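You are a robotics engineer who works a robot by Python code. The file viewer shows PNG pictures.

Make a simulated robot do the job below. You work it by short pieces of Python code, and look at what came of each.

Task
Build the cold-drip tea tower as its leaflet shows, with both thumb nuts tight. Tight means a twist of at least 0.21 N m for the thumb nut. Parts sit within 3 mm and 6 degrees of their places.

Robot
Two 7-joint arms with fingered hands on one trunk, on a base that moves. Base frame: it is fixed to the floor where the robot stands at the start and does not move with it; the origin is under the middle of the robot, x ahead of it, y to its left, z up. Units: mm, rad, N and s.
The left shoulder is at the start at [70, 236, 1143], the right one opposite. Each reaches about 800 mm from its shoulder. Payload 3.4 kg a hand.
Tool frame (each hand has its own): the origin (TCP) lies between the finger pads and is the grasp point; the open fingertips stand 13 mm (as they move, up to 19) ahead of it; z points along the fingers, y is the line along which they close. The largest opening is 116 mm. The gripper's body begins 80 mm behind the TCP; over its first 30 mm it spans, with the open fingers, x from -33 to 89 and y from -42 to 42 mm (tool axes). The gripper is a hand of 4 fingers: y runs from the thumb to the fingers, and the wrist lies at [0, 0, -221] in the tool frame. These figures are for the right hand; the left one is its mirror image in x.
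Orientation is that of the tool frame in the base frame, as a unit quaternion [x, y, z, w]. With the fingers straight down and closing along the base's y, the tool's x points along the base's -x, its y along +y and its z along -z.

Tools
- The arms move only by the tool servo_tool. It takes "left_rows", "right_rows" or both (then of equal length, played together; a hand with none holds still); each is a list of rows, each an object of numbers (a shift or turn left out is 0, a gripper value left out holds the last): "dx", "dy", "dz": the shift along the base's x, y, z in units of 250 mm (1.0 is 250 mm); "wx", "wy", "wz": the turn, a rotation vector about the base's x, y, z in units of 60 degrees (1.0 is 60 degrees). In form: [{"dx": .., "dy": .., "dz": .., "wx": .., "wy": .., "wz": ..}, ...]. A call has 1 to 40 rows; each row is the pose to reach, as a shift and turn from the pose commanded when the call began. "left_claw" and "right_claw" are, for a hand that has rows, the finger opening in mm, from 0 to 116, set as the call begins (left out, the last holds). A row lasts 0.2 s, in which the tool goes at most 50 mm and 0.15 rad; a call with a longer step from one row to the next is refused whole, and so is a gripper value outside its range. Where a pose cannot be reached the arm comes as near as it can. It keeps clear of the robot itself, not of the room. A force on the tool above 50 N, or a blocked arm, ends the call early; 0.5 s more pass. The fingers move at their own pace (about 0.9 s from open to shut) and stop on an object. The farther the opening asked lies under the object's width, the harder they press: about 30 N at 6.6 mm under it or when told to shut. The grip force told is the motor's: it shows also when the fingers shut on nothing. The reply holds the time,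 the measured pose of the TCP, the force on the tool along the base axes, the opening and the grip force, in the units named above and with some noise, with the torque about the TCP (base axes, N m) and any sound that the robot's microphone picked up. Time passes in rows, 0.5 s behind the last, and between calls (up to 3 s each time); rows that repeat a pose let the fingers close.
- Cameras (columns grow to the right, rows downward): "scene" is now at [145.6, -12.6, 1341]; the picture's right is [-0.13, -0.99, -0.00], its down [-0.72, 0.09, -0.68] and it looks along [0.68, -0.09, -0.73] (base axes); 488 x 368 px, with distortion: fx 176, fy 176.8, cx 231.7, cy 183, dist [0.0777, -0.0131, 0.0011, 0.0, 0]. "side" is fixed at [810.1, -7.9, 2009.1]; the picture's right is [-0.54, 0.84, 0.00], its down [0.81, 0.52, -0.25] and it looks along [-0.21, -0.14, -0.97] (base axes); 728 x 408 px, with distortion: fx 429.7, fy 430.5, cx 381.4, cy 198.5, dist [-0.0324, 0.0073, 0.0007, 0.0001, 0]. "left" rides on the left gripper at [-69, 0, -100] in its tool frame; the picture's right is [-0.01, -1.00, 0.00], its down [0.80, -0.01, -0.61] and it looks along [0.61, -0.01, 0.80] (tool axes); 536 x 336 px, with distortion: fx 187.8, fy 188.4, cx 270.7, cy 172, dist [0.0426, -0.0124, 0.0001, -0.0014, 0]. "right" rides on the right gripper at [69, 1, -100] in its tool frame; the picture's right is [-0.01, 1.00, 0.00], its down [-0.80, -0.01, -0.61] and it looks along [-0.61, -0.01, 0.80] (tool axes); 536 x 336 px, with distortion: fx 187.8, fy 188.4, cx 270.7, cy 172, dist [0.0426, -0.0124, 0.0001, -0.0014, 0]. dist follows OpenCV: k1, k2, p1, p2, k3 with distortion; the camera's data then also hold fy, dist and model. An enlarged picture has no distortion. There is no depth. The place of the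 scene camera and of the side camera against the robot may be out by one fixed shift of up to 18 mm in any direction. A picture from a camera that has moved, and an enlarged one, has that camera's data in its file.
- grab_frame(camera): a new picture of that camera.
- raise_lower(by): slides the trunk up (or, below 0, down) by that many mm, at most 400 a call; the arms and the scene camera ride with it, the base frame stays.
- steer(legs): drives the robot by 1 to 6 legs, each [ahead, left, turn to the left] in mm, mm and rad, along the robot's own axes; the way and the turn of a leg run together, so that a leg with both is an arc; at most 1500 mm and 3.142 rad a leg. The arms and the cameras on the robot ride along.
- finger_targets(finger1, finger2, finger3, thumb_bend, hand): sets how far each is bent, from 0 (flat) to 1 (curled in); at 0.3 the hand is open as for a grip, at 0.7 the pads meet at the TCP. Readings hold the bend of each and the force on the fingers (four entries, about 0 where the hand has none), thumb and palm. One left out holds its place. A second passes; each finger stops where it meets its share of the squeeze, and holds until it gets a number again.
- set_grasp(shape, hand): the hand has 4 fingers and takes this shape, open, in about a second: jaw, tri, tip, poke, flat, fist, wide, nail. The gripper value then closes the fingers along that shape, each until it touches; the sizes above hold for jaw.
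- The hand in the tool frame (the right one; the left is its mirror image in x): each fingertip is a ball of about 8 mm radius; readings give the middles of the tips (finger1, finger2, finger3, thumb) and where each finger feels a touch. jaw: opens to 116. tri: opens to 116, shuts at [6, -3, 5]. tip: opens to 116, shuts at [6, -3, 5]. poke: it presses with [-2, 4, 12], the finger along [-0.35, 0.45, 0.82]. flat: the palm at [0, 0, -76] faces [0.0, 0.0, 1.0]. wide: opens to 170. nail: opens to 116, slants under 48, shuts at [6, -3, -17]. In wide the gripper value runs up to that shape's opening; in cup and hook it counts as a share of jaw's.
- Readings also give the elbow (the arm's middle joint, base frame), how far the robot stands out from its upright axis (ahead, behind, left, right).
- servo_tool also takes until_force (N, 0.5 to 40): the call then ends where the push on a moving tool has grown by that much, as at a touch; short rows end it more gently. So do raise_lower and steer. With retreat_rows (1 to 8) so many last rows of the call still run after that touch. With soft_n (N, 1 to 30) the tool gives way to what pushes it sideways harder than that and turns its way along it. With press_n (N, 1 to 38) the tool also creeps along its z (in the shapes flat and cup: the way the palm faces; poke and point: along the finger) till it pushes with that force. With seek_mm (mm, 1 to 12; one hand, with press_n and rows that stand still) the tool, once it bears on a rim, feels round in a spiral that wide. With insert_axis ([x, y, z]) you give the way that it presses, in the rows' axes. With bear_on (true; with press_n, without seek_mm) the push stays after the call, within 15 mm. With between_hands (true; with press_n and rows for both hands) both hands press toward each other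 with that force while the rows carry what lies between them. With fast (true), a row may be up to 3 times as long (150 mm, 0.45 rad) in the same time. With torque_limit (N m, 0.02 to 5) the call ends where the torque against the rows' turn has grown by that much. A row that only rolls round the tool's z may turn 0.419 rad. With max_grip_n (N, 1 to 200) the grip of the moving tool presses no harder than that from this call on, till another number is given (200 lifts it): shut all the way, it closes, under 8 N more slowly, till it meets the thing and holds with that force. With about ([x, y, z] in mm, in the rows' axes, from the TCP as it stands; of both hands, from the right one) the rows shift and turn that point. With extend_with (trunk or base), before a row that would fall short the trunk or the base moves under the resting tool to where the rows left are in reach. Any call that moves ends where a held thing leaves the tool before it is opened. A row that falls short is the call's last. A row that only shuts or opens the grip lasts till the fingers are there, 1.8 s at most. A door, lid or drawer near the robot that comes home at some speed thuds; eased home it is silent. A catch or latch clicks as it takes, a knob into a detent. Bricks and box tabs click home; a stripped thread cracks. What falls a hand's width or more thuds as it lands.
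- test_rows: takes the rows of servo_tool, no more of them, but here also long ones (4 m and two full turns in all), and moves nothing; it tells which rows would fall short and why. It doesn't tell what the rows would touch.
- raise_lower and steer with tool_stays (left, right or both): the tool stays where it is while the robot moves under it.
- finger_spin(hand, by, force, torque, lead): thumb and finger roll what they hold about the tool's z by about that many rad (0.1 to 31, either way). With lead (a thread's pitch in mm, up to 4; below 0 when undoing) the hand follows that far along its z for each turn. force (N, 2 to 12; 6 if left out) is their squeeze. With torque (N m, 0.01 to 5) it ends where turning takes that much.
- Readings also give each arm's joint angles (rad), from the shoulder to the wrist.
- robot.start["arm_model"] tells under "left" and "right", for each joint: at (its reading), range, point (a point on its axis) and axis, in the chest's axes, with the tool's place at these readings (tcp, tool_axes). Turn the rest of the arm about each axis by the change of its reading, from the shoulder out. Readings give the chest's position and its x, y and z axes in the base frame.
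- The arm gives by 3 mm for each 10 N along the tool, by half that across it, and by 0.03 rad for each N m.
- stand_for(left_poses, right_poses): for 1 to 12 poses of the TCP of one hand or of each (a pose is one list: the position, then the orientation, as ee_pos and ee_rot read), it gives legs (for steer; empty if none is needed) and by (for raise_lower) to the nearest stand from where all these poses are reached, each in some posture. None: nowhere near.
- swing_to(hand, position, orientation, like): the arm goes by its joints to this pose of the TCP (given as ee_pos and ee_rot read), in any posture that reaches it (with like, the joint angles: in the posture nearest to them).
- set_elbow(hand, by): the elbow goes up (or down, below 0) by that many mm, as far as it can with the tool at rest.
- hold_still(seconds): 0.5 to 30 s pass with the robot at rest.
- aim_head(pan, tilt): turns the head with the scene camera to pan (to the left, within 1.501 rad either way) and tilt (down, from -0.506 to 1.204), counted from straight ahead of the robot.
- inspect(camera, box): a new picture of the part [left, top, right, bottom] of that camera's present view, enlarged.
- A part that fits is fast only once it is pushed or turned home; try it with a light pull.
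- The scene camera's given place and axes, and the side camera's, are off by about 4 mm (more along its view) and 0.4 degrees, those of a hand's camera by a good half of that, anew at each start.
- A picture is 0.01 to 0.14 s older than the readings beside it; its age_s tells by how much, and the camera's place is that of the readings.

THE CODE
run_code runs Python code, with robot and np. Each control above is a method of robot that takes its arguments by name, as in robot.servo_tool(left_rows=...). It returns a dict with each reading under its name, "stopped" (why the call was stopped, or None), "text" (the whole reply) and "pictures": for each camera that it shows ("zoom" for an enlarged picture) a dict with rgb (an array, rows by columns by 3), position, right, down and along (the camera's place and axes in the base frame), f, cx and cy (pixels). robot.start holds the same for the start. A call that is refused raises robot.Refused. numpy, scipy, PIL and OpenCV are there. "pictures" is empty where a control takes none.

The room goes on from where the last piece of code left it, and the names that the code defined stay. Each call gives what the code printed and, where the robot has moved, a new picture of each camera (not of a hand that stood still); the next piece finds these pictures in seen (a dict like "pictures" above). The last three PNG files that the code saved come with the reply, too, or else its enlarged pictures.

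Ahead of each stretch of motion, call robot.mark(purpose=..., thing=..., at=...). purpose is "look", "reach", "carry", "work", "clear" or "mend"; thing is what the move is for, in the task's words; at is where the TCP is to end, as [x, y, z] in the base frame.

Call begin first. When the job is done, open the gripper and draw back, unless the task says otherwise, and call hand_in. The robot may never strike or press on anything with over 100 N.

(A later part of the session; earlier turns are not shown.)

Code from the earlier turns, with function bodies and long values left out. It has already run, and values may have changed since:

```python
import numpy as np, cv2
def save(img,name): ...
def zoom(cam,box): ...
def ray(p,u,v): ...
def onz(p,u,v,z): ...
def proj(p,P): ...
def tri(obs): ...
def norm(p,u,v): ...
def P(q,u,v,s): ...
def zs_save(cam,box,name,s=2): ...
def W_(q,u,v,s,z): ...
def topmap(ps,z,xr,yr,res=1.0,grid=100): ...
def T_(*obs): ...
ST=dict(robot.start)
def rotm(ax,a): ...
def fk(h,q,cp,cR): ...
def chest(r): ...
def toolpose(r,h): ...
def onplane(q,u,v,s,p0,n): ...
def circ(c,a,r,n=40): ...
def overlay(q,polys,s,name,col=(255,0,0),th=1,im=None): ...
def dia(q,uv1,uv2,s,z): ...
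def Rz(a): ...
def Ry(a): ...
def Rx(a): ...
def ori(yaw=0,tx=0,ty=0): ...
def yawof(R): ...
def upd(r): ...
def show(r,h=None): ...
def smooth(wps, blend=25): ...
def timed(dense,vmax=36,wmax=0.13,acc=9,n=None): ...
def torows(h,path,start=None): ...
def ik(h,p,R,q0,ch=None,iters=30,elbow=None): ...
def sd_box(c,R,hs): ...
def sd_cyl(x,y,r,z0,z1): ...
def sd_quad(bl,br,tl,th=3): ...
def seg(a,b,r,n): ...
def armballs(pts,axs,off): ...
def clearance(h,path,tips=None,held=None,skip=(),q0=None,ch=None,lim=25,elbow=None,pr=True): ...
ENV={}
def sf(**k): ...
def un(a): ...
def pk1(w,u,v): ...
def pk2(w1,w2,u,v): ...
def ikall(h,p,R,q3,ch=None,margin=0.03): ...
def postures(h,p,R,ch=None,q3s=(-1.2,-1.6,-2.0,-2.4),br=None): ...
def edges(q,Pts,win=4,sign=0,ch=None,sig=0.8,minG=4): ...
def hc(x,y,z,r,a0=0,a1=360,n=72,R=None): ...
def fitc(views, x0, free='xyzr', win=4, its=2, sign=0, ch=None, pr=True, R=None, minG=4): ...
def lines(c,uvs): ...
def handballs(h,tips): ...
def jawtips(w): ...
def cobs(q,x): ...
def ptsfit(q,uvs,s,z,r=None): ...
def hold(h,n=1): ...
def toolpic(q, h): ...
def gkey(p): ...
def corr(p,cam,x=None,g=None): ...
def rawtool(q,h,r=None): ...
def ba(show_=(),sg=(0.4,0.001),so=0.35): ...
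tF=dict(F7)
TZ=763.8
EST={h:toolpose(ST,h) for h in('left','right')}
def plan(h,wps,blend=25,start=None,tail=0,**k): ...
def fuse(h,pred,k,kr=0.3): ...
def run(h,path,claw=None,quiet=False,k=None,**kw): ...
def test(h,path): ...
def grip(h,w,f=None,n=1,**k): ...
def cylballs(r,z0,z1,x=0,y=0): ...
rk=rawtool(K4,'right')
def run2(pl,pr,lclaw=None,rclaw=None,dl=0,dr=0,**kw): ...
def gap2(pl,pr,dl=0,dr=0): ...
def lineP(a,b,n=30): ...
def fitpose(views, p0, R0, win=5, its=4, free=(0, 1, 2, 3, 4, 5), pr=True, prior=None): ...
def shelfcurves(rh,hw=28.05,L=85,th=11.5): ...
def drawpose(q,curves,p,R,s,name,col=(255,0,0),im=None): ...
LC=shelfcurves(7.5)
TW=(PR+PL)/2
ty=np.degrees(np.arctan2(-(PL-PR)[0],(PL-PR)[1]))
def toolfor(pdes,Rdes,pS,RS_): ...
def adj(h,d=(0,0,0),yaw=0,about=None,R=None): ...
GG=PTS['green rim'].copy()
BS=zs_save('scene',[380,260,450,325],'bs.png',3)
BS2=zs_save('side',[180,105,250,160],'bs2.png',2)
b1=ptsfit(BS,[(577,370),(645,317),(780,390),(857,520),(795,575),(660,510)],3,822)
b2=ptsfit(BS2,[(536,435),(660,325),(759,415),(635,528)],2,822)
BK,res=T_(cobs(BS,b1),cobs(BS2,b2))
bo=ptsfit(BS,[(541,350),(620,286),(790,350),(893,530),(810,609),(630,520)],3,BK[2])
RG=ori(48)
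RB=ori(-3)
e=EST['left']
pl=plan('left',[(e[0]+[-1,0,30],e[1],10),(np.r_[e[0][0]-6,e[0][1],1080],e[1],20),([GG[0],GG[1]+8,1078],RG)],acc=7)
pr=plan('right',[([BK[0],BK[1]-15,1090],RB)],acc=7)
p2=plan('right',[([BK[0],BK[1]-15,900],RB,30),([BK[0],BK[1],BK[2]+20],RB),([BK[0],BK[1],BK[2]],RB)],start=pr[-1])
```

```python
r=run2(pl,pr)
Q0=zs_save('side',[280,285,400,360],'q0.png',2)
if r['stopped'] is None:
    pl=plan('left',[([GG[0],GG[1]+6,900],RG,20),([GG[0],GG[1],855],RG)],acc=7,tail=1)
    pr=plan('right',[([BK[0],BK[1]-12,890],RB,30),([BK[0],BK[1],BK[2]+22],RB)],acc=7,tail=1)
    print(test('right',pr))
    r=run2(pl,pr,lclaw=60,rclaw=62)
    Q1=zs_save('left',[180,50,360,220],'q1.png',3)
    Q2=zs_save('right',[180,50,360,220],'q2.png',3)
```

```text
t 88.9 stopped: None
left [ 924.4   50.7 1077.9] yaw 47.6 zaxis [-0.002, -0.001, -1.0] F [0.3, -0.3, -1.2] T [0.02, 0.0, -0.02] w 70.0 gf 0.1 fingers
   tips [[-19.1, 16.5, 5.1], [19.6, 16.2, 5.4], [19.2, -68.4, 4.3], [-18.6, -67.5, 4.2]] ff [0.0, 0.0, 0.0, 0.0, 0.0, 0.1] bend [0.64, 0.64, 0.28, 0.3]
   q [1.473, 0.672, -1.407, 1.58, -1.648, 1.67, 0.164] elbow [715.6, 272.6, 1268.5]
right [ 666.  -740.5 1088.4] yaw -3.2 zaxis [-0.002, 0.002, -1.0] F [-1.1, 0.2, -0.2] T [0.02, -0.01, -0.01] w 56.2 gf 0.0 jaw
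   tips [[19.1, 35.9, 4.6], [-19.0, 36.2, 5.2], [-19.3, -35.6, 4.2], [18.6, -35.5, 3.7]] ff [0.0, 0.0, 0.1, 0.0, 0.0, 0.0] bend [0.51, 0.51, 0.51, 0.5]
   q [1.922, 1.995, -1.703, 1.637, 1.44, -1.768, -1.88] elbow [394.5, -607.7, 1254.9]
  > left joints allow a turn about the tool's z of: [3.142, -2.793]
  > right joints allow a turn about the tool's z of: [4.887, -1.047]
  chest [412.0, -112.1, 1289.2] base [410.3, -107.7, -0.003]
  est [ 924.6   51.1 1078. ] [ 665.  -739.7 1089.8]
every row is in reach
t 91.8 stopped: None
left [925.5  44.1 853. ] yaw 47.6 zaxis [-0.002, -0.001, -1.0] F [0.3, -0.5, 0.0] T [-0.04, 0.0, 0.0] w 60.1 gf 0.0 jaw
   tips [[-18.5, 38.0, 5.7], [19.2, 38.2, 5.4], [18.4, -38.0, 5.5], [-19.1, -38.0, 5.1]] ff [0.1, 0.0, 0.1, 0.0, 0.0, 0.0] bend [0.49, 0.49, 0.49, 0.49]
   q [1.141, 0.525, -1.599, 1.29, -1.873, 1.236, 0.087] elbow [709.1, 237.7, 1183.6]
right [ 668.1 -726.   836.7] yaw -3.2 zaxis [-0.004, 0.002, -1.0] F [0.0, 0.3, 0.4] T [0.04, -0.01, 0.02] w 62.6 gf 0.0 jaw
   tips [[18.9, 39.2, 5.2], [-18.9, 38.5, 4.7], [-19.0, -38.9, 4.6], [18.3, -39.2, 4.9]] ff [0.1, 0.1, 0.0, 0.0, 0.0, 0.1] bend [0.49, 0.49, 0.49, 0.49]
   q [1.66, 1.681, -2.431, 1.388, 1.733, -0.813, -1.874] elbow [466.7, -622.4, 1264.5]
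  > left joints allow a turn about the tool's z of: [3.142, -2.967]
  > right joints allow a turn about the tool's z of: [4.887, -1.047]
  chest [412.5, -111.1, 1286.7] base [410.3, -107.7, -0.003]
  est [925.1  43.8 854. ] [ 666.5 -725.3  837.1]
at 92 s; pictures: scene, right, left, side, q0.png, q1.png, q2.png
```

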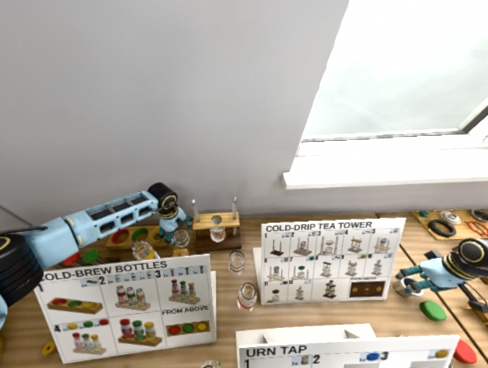

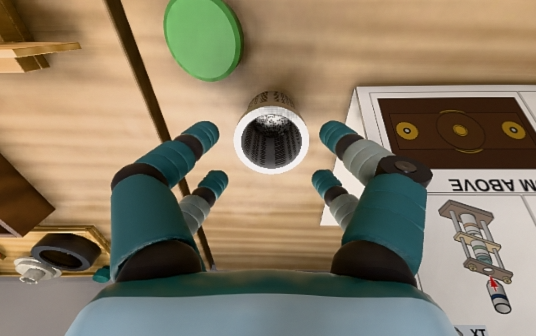

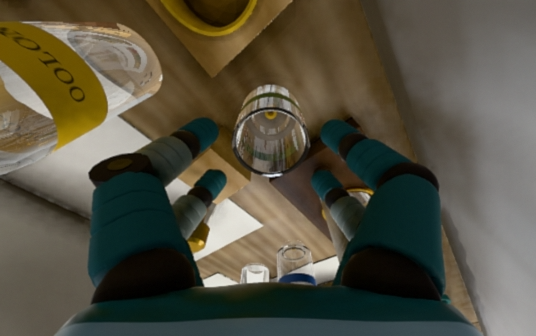

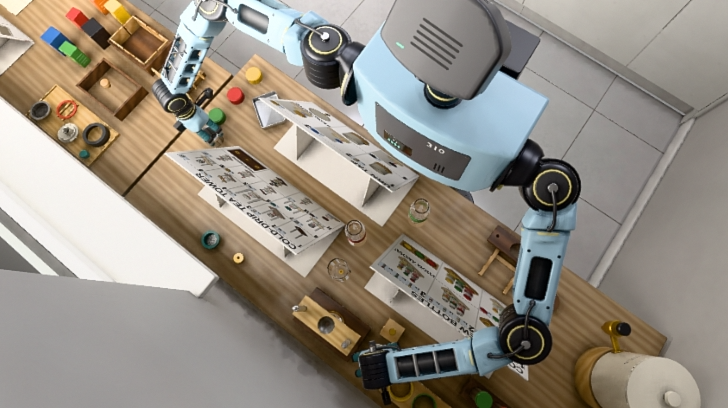

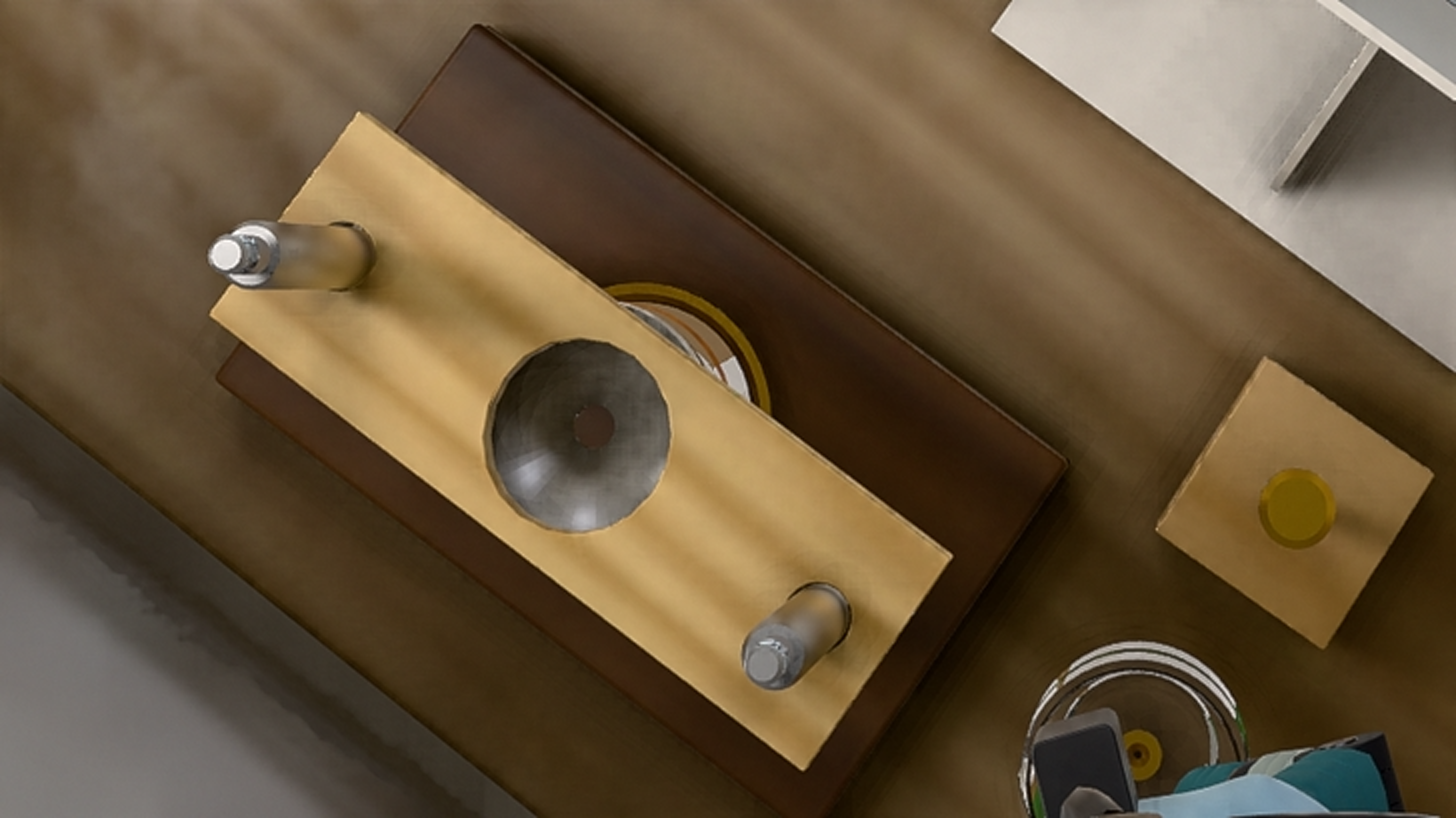

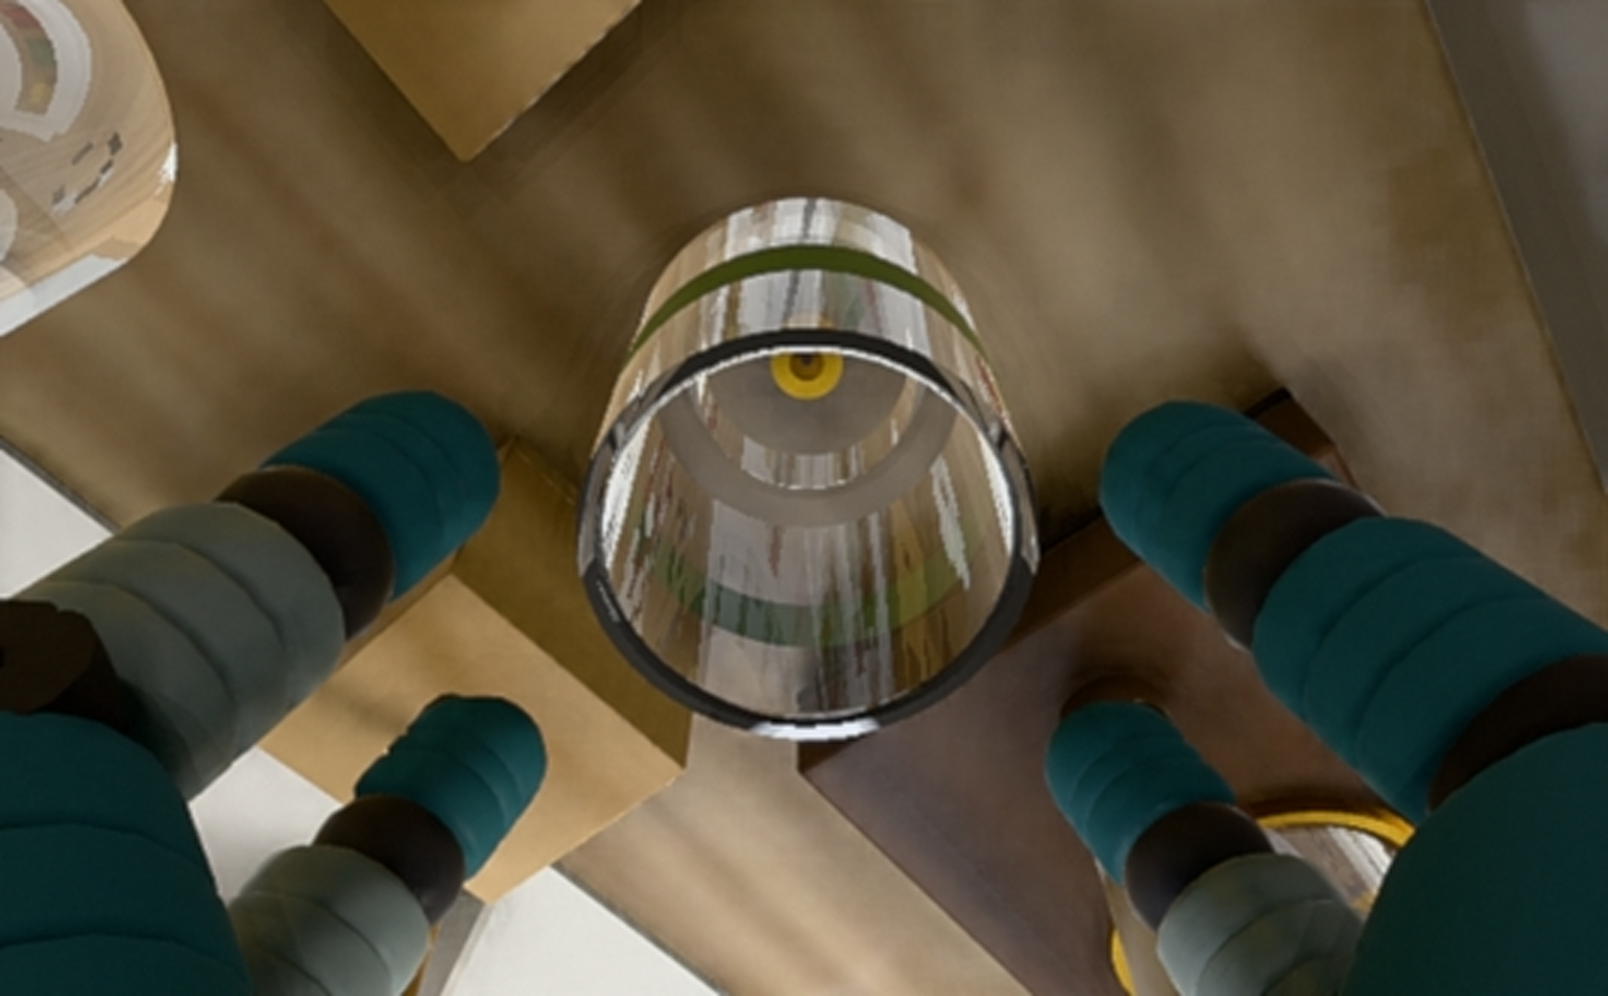

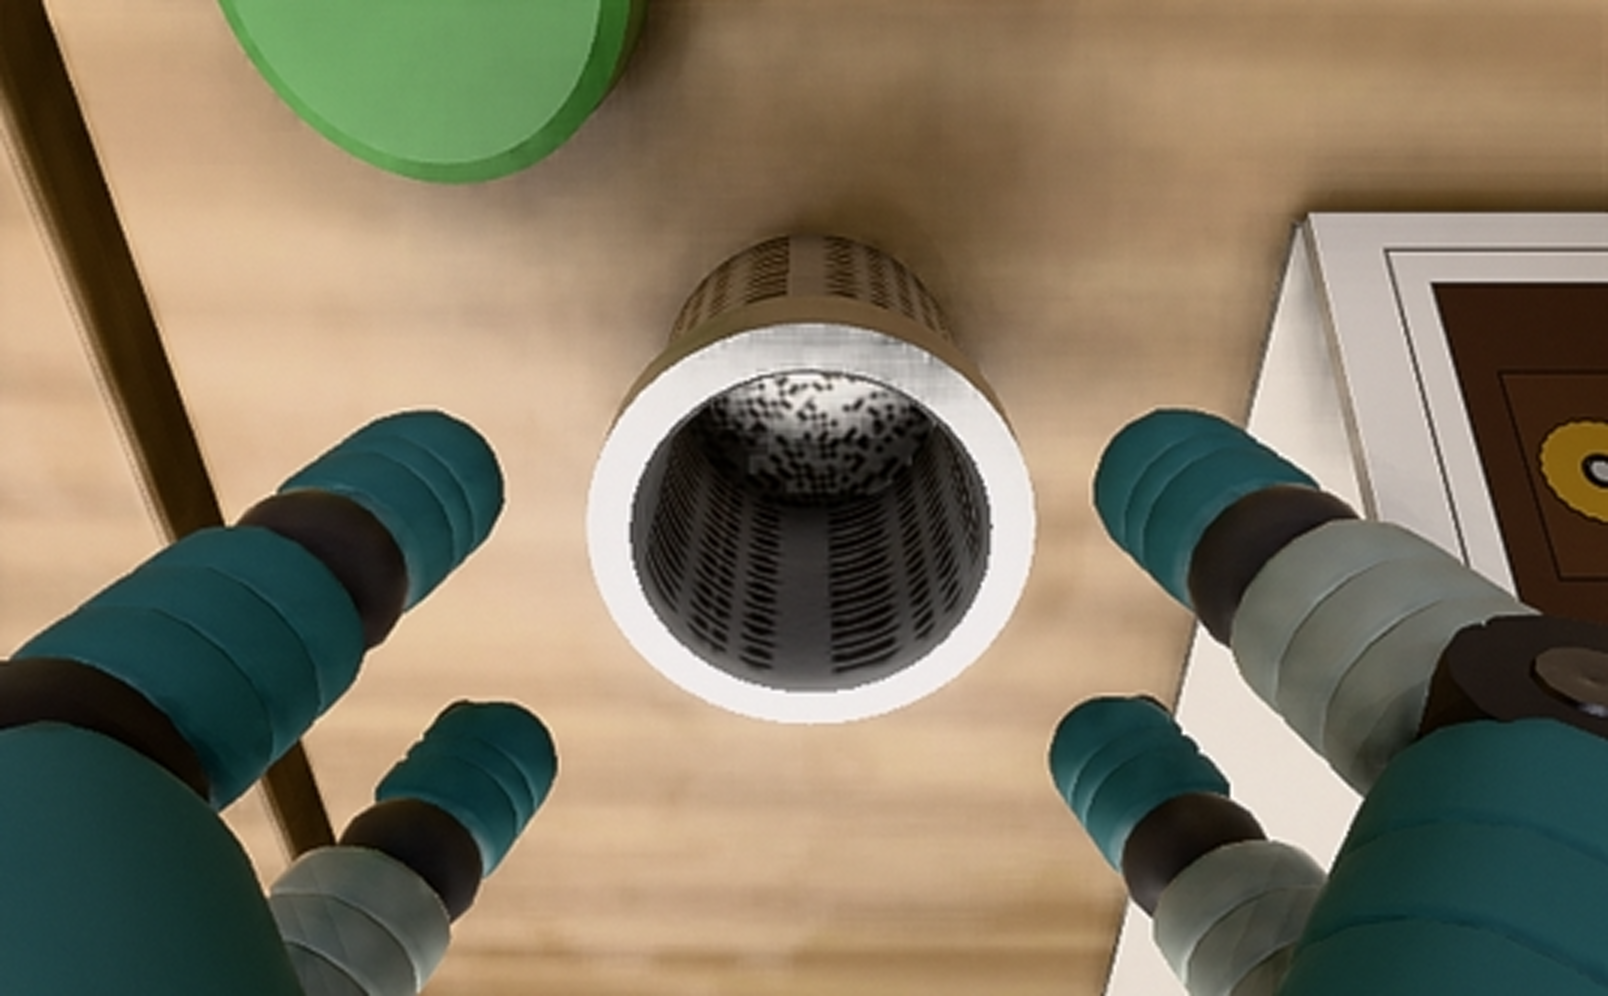

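```python
MNT={'left':[],'right':[]}
def addm(q,h):
    t=rawtool(q,h);MNT[h].append((t['position'],np.array([t['right'],t['down'],t['along']]).T))
addm(Q1,'left');addm(Q2,'right')
MNT['left'].append((tF['position'],np.array([tF['right'],tF['down'],tF['along']]).T));MNT['right'].append((rk['position'],np.array([rk['right'],rk['down'],rk['along']]).T))
for h in MNT:
    t=rawtool(robot.start['pictures'][h],h,robot.start);MNT[h].append((t['position'],np.array([t['right'],t['down'],t['along']]).T))
    for a,b in MNT[h]: print(h,a,b[:,2].round(4).tolist(),b[:,0].round(4).tolist())
def toolpic(q,h):
    t=dict(q);t['position']=np.mean([a for a,b in MNT[h]],0);t['right'],t['down'],t['along']=np.mean([b for a,b in MNT[h]],0).T
    t=corr(t,h,g=0);t['cam']='none';return t
t1=toolpic(Q1,'left');g=ptsfit(t1,[(578,540),(650,380),(810,328),(960,385),(1040,540),(960,690),(810,742),(660,692)],3,18);g=fitc([(t1,)],[*g[:3],28.6],'xyz',win=3)
t2=toolpic(Q2,'right');b=ptsfit(t2,[(587,520),(660,370),(810,322),(960,370),(1036,520),(960,672),(810,723),(660,675)],3,21);b=fitc([(t2,)],[*b[:3],28.2],'xyz',win=3);bi=fitc([(t2,)],[*b[:3],22.3],'xyr',win=3)
for h,x in(('left',g),('right',b)): p,R=toolpose(ST,h);print(h,p+R@x[:3])
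pL,RL=fitpose([(Q0,LC[:4]+LC[6:])],[*TW,914.5],ori(ty+90),win=5,free=(0,1,5))
```

```text
left [ -70.7    3.2 -102.2] [0.6072, -0.0075, 0.7945] [-0.0088, -1.0, -0.0027]
left [-70.    3.  -99.7] [0.6063, -0.0065, 0.7952] [-0.01, -1.0, -0.0005]
left [ -69.4    1.6 -100.9] [0.6056, -0.004, 0.7957] [-0.0065, -1.0, 0.0001]
right [ 68.6   0.5 -99.8] [-0.6071, -0.008, 0.7944] [-0.0105, 0.9999, 0.0021]
right [ 70.1   1.3 -99.4] [-0.6057, -0.0062, 0.7957] [-0.0084, 1.0, 0.0014]
right [  69.     1.6 -100.2] [-0.6055, -0.0035, 0.7958] [-0.0075, 1.0, -0.0013]
ptsfit [-0.59, -0.69, 27.82] 0.39
circle [1.3, -0.71, 21.89, 28.6] med res 0.10 n 81
ptsfit [1.77, 1.03, 28.27] 0.31
circle [1.44, 1.06, 21.39, 28.2] med res 0.03 n 90
circle [1.53, 1.05, 21.39, 22.78] med res 0.04 n 87
left [925.1  42.6 831.1]
right [ 666.6 -724.8  815.3]
pose [923.72, -106.97, 914.5] rot deg [0.0, 0.0, -0.19] med px 0.13 n 199
at 92 s; pictures: none, as the robot has not moved
```

```python
def tomove(h,d):
    p,R=EST[h];return p+R@np.array(d,float),R
pl=plan('left',[tomove('left',[0,-0.7,23.5])],vmax=6,acc=4);pr=plan('right',[tomove('right',[1.4,1.0,21])],vmax=6,acc=4)
r=run2(pl,pr,until_force=4)
if r['stopped'] is None:
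    r=run2([EST['left']]*3,[EST['right']]*3,lclaw=0,rclaw=0,max_grip_n=12)
    print(r.get('left_touch'),r.get('right_touch'))
    Q3=zs_save('left',[180,50,360,220],'q3.png',3);addm(Q3,'left')
    Q4=zs_save('right',[180,50,360,220],'q4.png',3);addm(Q4,'right')
```

```text
t 93.3 stopped: None
left [926.4  43.3 832. ] yaw 47.6 zaxis [0.001, -0.002, -1.0] F [-0.1, 1.0, 1.0] T [0.02, -0.02, -0.01] w 60.1 gf 0.1 jaw
   tips [[-18.5, 38.0, 5.7], [19.2, 38.2, 5.4], [18.4, -38.0, 5.5], [-19.1, -38.0, 5.1]] ff [0.1, 0.0, 0.0, 0.0, 0.1, 0.1] bend [0.49, 0.49, 0.49, 0.49]
   q [1.108, 0.483, -1.609, 1.211, -1.881, 1.194, 0.059] elbow [710.2, 226.1, 1172.9]
right [ 665.1 -724.8  816.4] yaw -3.2 zaxis [-0.002, 0.002, -1.0] F [0.1, 0.4, -0.1] T [0.02, 0.01, -0.03] w 62.6 gf 0.1 jaw
   tips [[18.9, 39.2, 5.2], [-18.9, 38.5, 4.7], [-19.0, -38.9, 4.6], [18.3, -39.2, 4.9]] ff [0.1, 0.0, 0.0, 0.1, 0.0, 0.0] bend [0.49, 0.49, 0.49, 0.49]
   q [1.613, 1.597, -2.51, 1.335, 1.854, -0.707, -1.913] elbow [487.2, -620.7, 1264.5]
  > left joints allow a turn about the tool's z of: [2.967, -2.967]
  > right joints allow a turn about the tool's z of: [4.887, -1.047]
  chest [412.5, -111.0, 1286.7] base [410.3, -107.7, -0.003]
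  est [925.7  43.3 830.7] [ 665.1 -724.5  816.3]
t 95.1 stopped: None
left [926.4  43.1 831.8] yaw 47.6 zaxis [0.001, -0.002, -1.0] F [0.6, -0.1, 0.1] T [-0.01, -0.02, -0.02] w 38.8 gf 12.2 jaw
   tips [[-19.3, 27.9, 4.6], [19.7, 27.6, 4.2], [18.5, -27.7, 4.9], [-19.6, -26.4, 3.9]] ff [11.1, 10.7, 10.8, 0.0, 10.1, 0.0] bend [0.56, 0.57, 0.57, 0.57]
   q [1.107, 0.483, -1.609, 1.211, -1.883, 1.192, 0.061] elbow [710.2, 226.1, 1172.9]
right [ 665.1 -724.8  816.3] yaw -3.2 zaxis [-0.002, 0.002, -1.0] F [0.1, -0.3, -0.4] T [-0.01, 0.02, 0.03] w 38.8 gf 11.9 jaw
   tips [[19.5, 27.1, 3.6], [-18.1, 28.0, 4.5], [-19.1, -27.7, 5.1], [18.6, -25.8, 4.2]] ff [10.1, 12.0, 9.9, 0.0, 11.3, 0.0] bend [0.57, 0.57, 0.57, 0.57]
   q [1.613, 1.597, -2.51, 1.335, 1.854, -0.707, -1.913] elbow [487.2, -620.7, 1264.5]
  > left joints allow a turn about the tool's z of: [2.967, -2.967]
  > right joints allow a turn about the tool's z of: [4.887, -1.047]
  chest [412.6, -111.1, 1286.7] base [410.3, -107.7, -0.003]
  est [926.1  43.2 831.3] [ 665.1 -724.6  816.3]
[[-15.5, 22.5, 4.8], [15.1, 24.5, 3.6], [15.9, -22.3, 4.6], [-15.4, -21.9, 3.7]] [[15.0, 22.7, 4.5], [-16.2, 23.3, 3.4], [-15.7, -22.9, 3.4], [16.8, -22.4, 3.9]]
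at 95 s; pictures: scene, right, left, side, q3.png, q4.png
```

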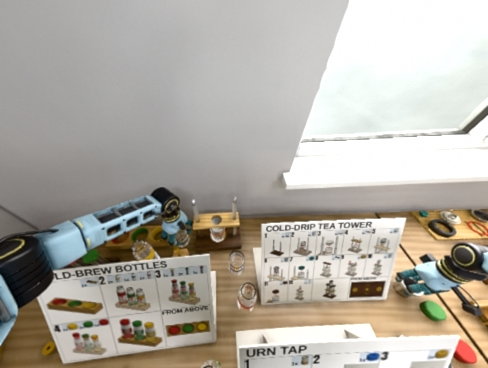

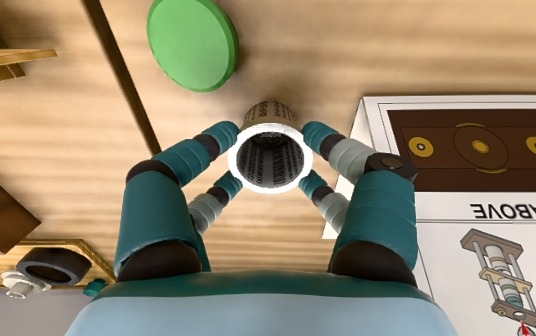

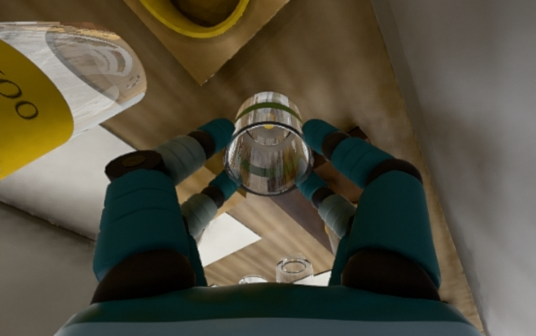

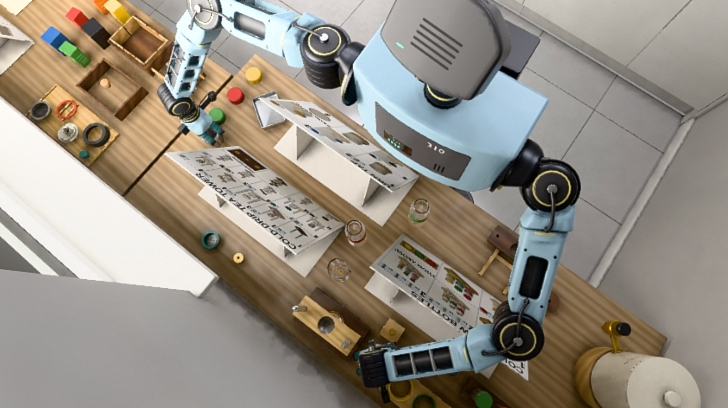

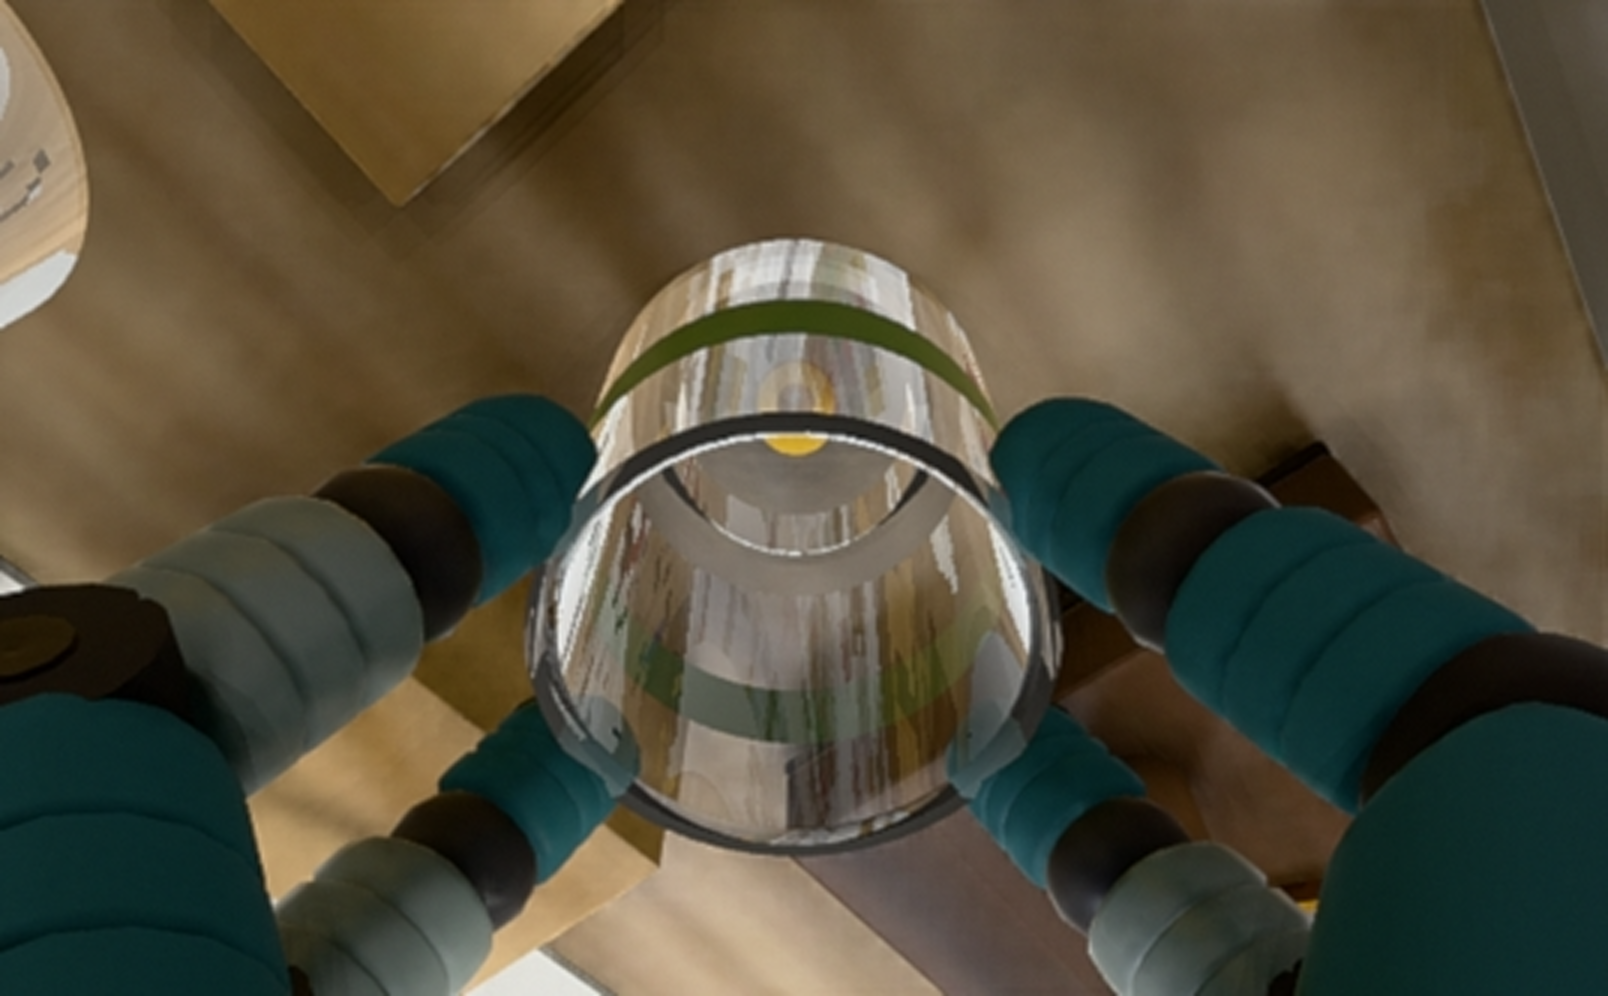

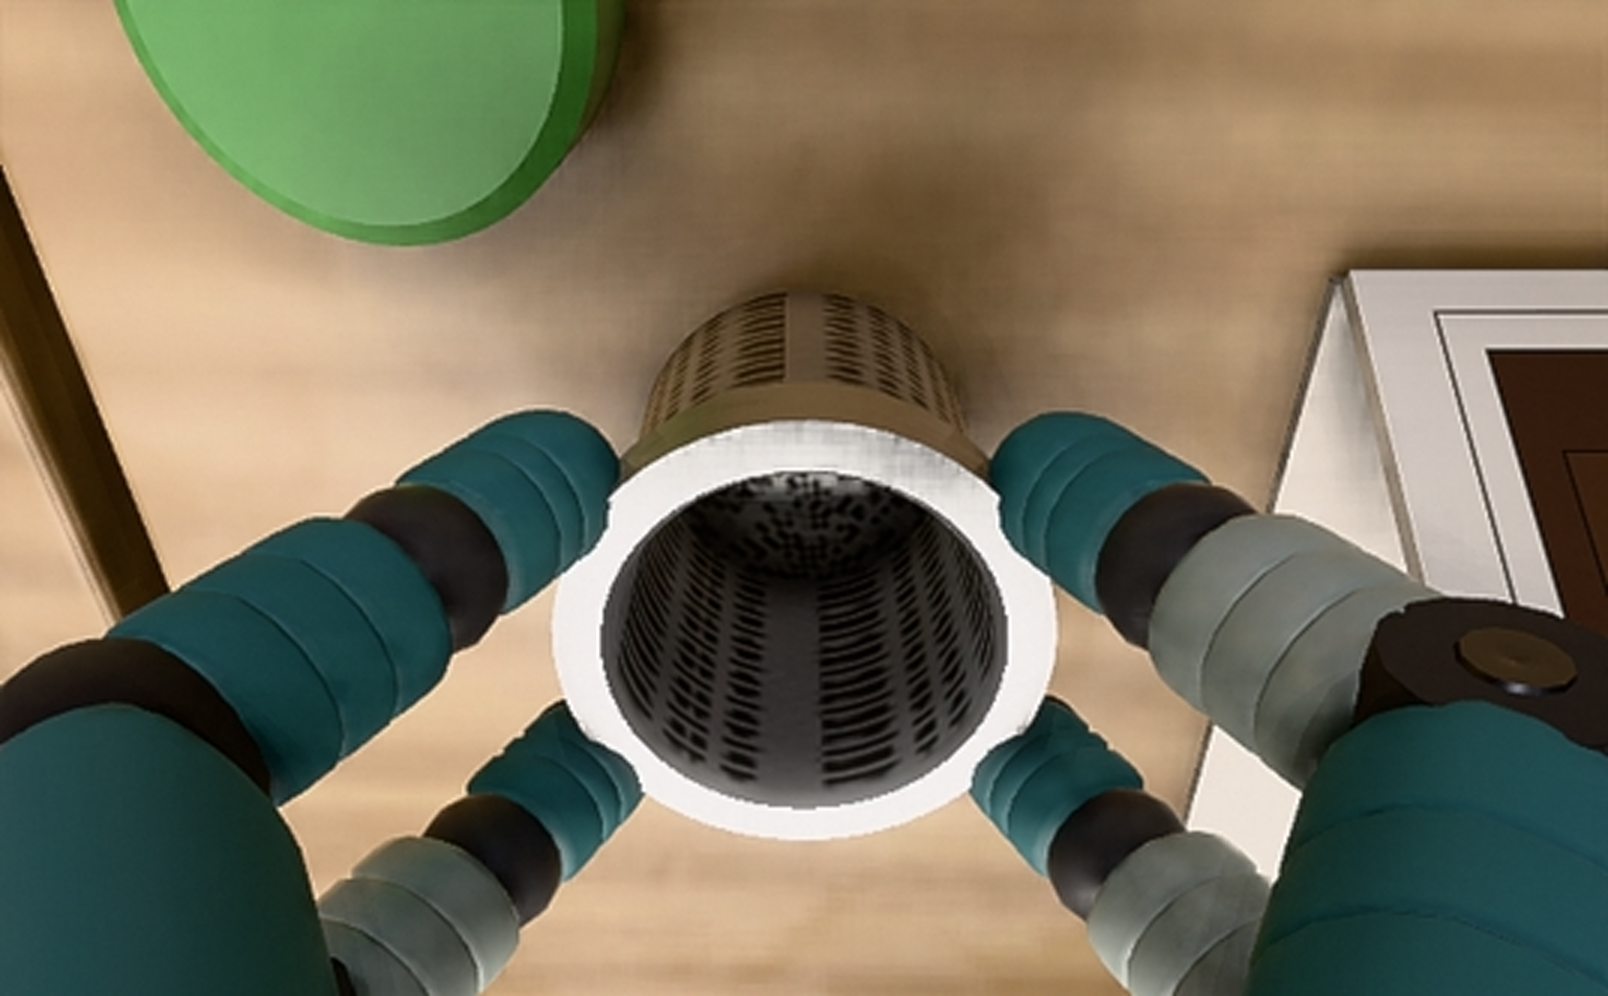

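```python
del ENV['green'],ENV['basket']
robot.mark(purpose='carry',thing='green-band glass',at=[*TW,972])
e=EST['left'];HL=np.array([924.7,-106.2])
pl=plan('left',[(e[0]+[0,3,40],RG,15),([e[0][0],e[0][1]+6,1130],RG,35),([*HL,1135],RG,35),([*HL,991],RG)],acc=7,vmax=34,tail=1)
e=EST['right']
pr=plan('right',[(e[0]+[0,-8,50],RB,20),(e[0]+[0,-15,290],RB,50),([850,-340,1115],RB)],acc=7,vmax=34)
clearance('left',pl,held=cylballs(28,-4,67));clearance('right',pr,held=cylballs(28,0,52));gap2(pl,pr)
r=run2(pl,pr)
Q5=zs_save('left',[180,50,360,220],'q5.png',3);addm(Q5,'left')
Q6=zs_save('scene',[180,180,260,255],'q6.png',3)
```

```text
rows 23 ik err 0.0 q end [1.39, 0.18, -1.54, 1.22, -1.74, 1.5, 0.32] elbow [ 751.   143.2 1237.3]
   [(4.9, 'held', 'table', 0), (9.0, 'held', 'light', 21), (12.5, 'fingers', 'light', 2), (15.6, 'fingers', 'postL', 21), (16.2, 'fingers', 'pin', 0), (17.7, 'fingers', 'postR', 21), (19.7, 'palm', 'light', 0), (23.5, 'held', 'pin', 2), (24.1, 'held', 'postL', 12), (24.7, 'held', 'brack', 1)]
rows 26 ik err 0.0 q end [1.75, 1.01, -1.63, 1.94, 1.7, -1.63, -0.6] elbow [ 644.5 -564.1 1315.5]
   [(5.0, 'held', 'table', 0), (15.1, 'fingers', 'leafT', 0), (22.2, 'held', 'gcap', 1)]
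gap between arms 132 at row 25
t 100.9 stopped: None
left [ 924.5 -106.4  991.3] yaw 48.1 zaxis [-0.001, 0.002, -1.0] F [1.4, -0.1, -1.1] T [-0.03, 0.0, -0.01] w 38.4 gf 12.1 jaw
   tips [[-19.3, 27.9, 4.6], [18.9, 26.8, 5.0], [20.1, -25.5, 4.9], [-19.6, -26.4, 3.9]] ff [11.4, 11.7, 11.8, 0.0, 11.7, 0.0] bend [0.57, 0.57, 0.57, 0.57]
   q [1.367, 0.183, -1.539, 1.239, -1.761, 1.499, 0.333] elbow [748.4, 142.4, 1242.5]
right [ 850.6 -341.1 1116.2] yaw -2.7 zaxis [-0.002, -0.002, -1.0] F [0.2, 1.0, -0.3] T [-0.02, 0.01, -0.03] w 38.6 gf 11.8 jaw
   tips [[19.5, 27.1, 3.6], [-19.0, 27.4, 3.7], [-19.1, -27.7, 5.1], [18.6, -25.8, 4.2]] ff [11.7, 12.0, 11.6, 0.1, 12.0, 0.1] bend [0.57, 0.57, 0.57, 0.57]
   q [1.567, 1.016, -1.433, 1.957, 1.618, -1.698, -0.586] elbow [642.7, -564.5, 1297.0]
  > left joints allow a turn about the tool's z of: [3.316, -2.618]
  > right joints allow a turn about the tool's z of: [3.491, -2.269]
  chest [414.0, -111.2, 1296.4] base [410.3, -107.7, -0.003]
  est [ 924.6 -106.3  991.1] [ 850.1 -340.2 1115.2]
at 101 s; pictures: scene, right, left, side, q5.png, q6.png
```

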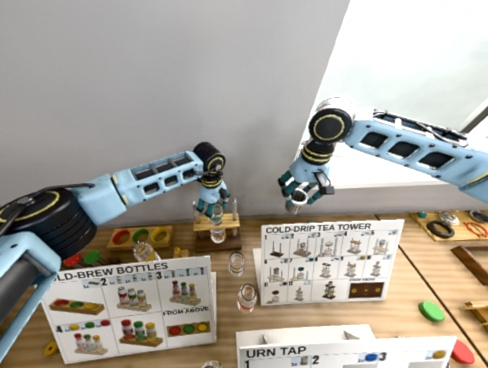

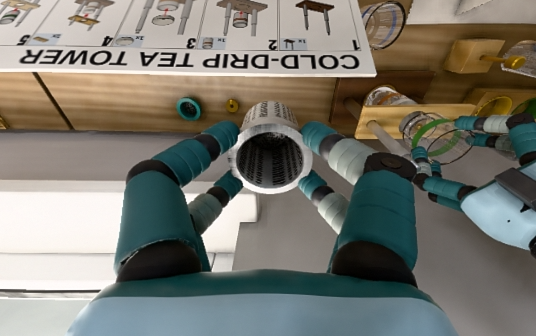

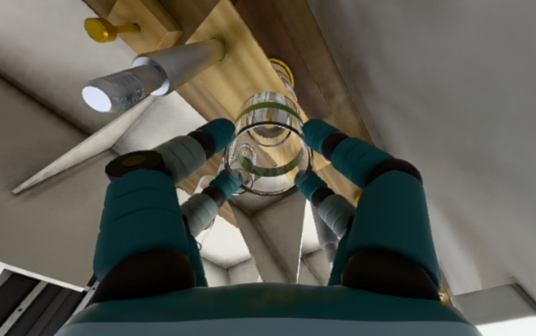

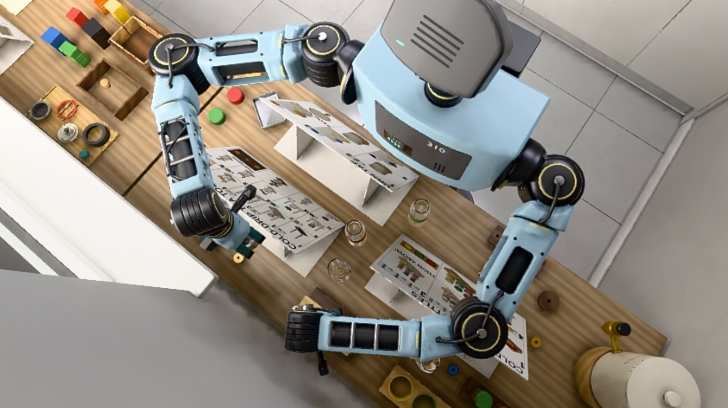

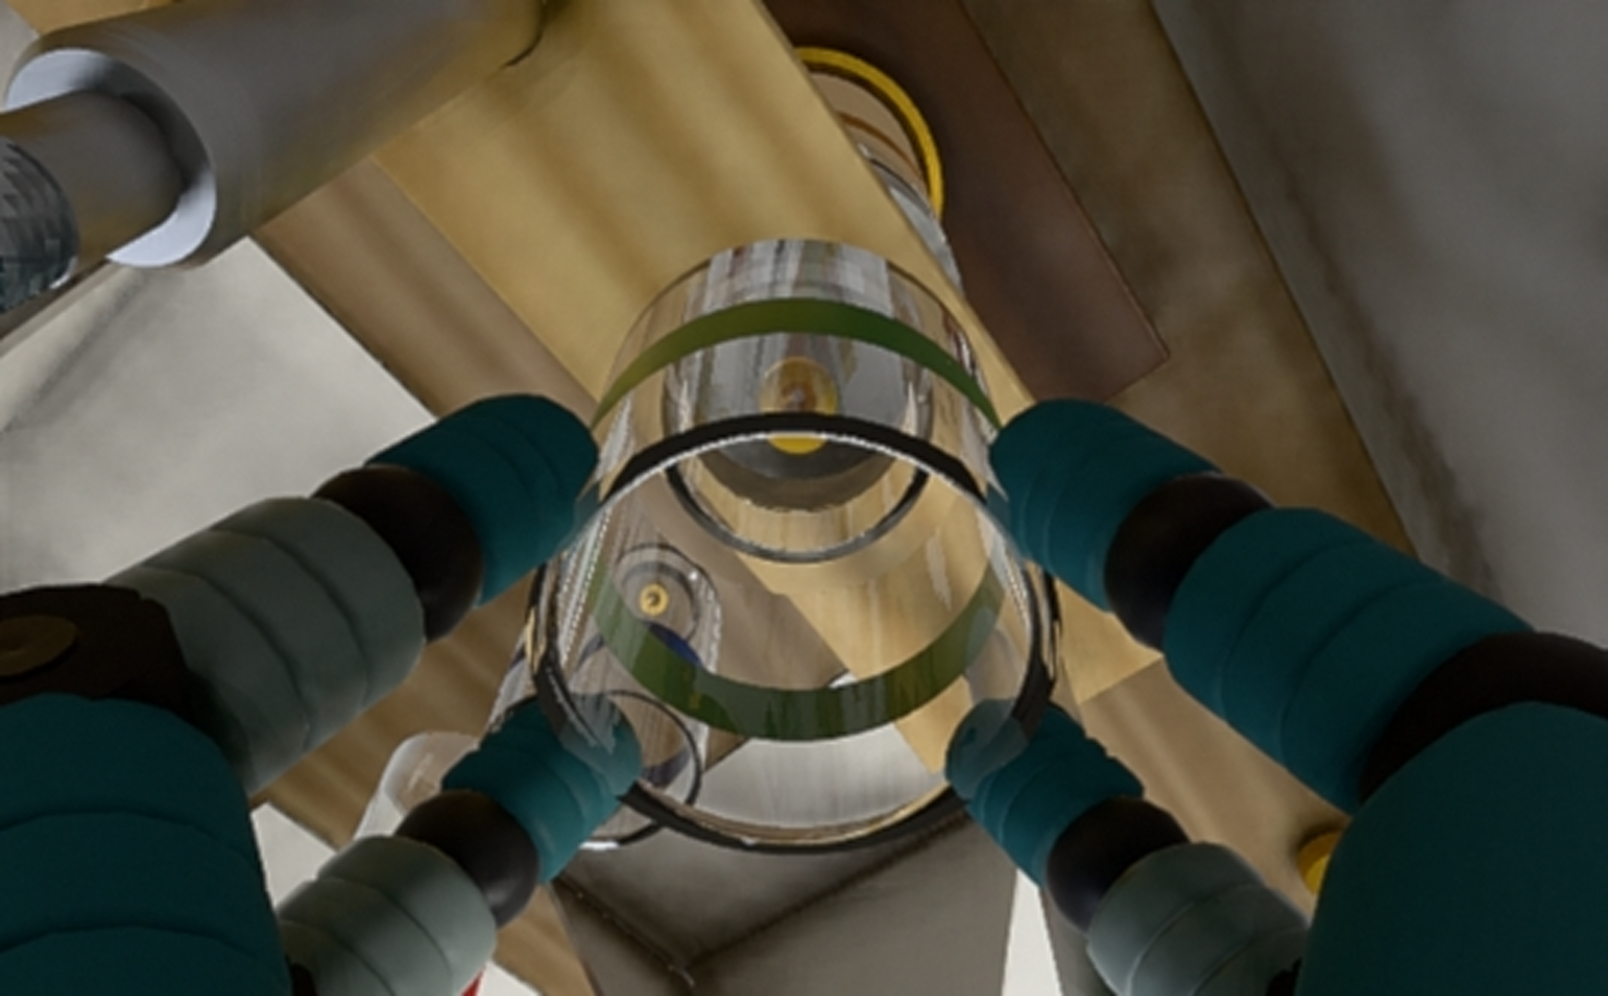

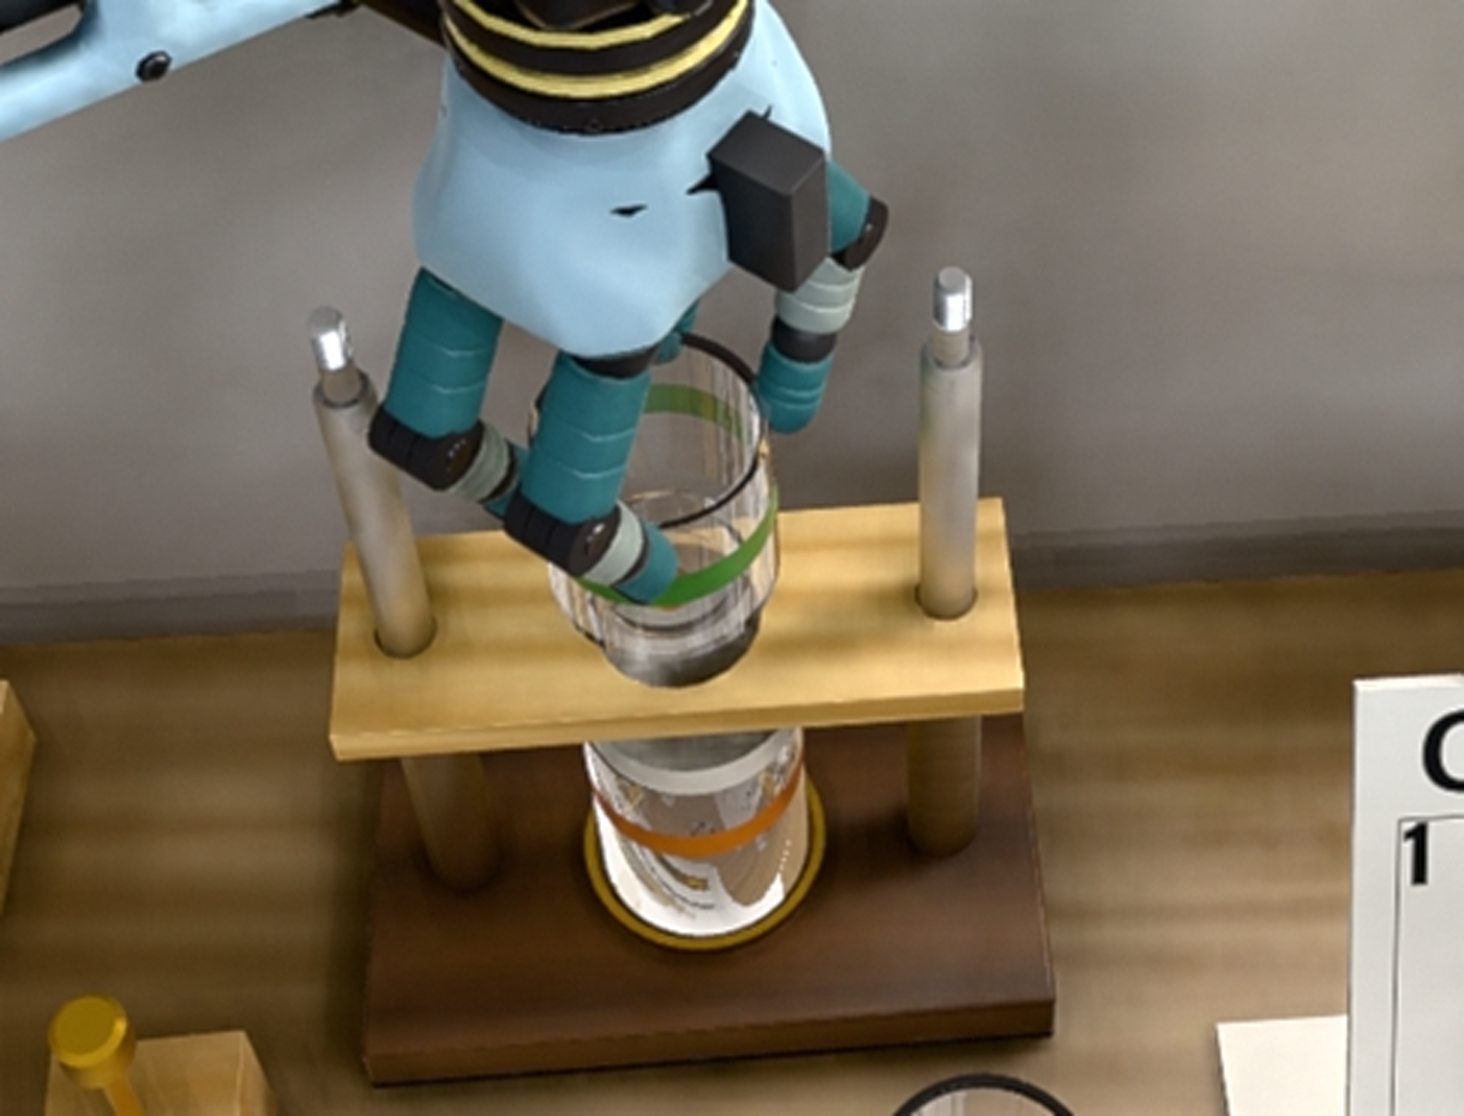

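```python
Q7=zs_save('left',[120,0,400,230],'q7.png',3)
Q8=zs_save('left',[235,88,305,152],'q8.png',3)
hw=28.05
cs=[lineP([-84,-hw,0],[-15,-hw,0],40),lineP([-50,hw,0],[-15,hw,0],25),lineP([-85,-26,0],[-85,5,0],20),lineP([55,-hw,0],[84,-hw,0],10),lineP([85,-26,0],[85,-14,0],8)]
pw,Rw=fitpose([(Q7,cs)],pL,RL,win=8,its=5,free=(0,1,5))
drawpose(Q7,cs+[LC[6]],pw,Rw,3,'q7.png')
p,R=toolpose(ST,'left')
g=fitc([(Q5,)],[*p[:2],p[2]+3.5,27.8],'xyr',win=4)
print('dot',W_(Q5,798,405,3,p[2]-65),'at pick',W_(Q3,797,407,3,831.8-65),fitc([(Q3,)],[926.4,43.1,835.3,27.8],'xyr',win=4))
```

```text
pose [923.81, -104.99, 914.5] rot deg [0.0, 0.0, -0.96] med px 0.28 n 87
circle [924.11, -105.89, 994.8, 27.12] med res 0.16 n 72
circle [926.07, 43.79, 835.3, 27.66] med res 0.05 n 74
dot [ 924.9 -103.8  926.3] at pick [926.2  44.2 766.8] [926.1  43.8 835.3  27.7]
at 101 s; pictures: q8.png, q7.png
```

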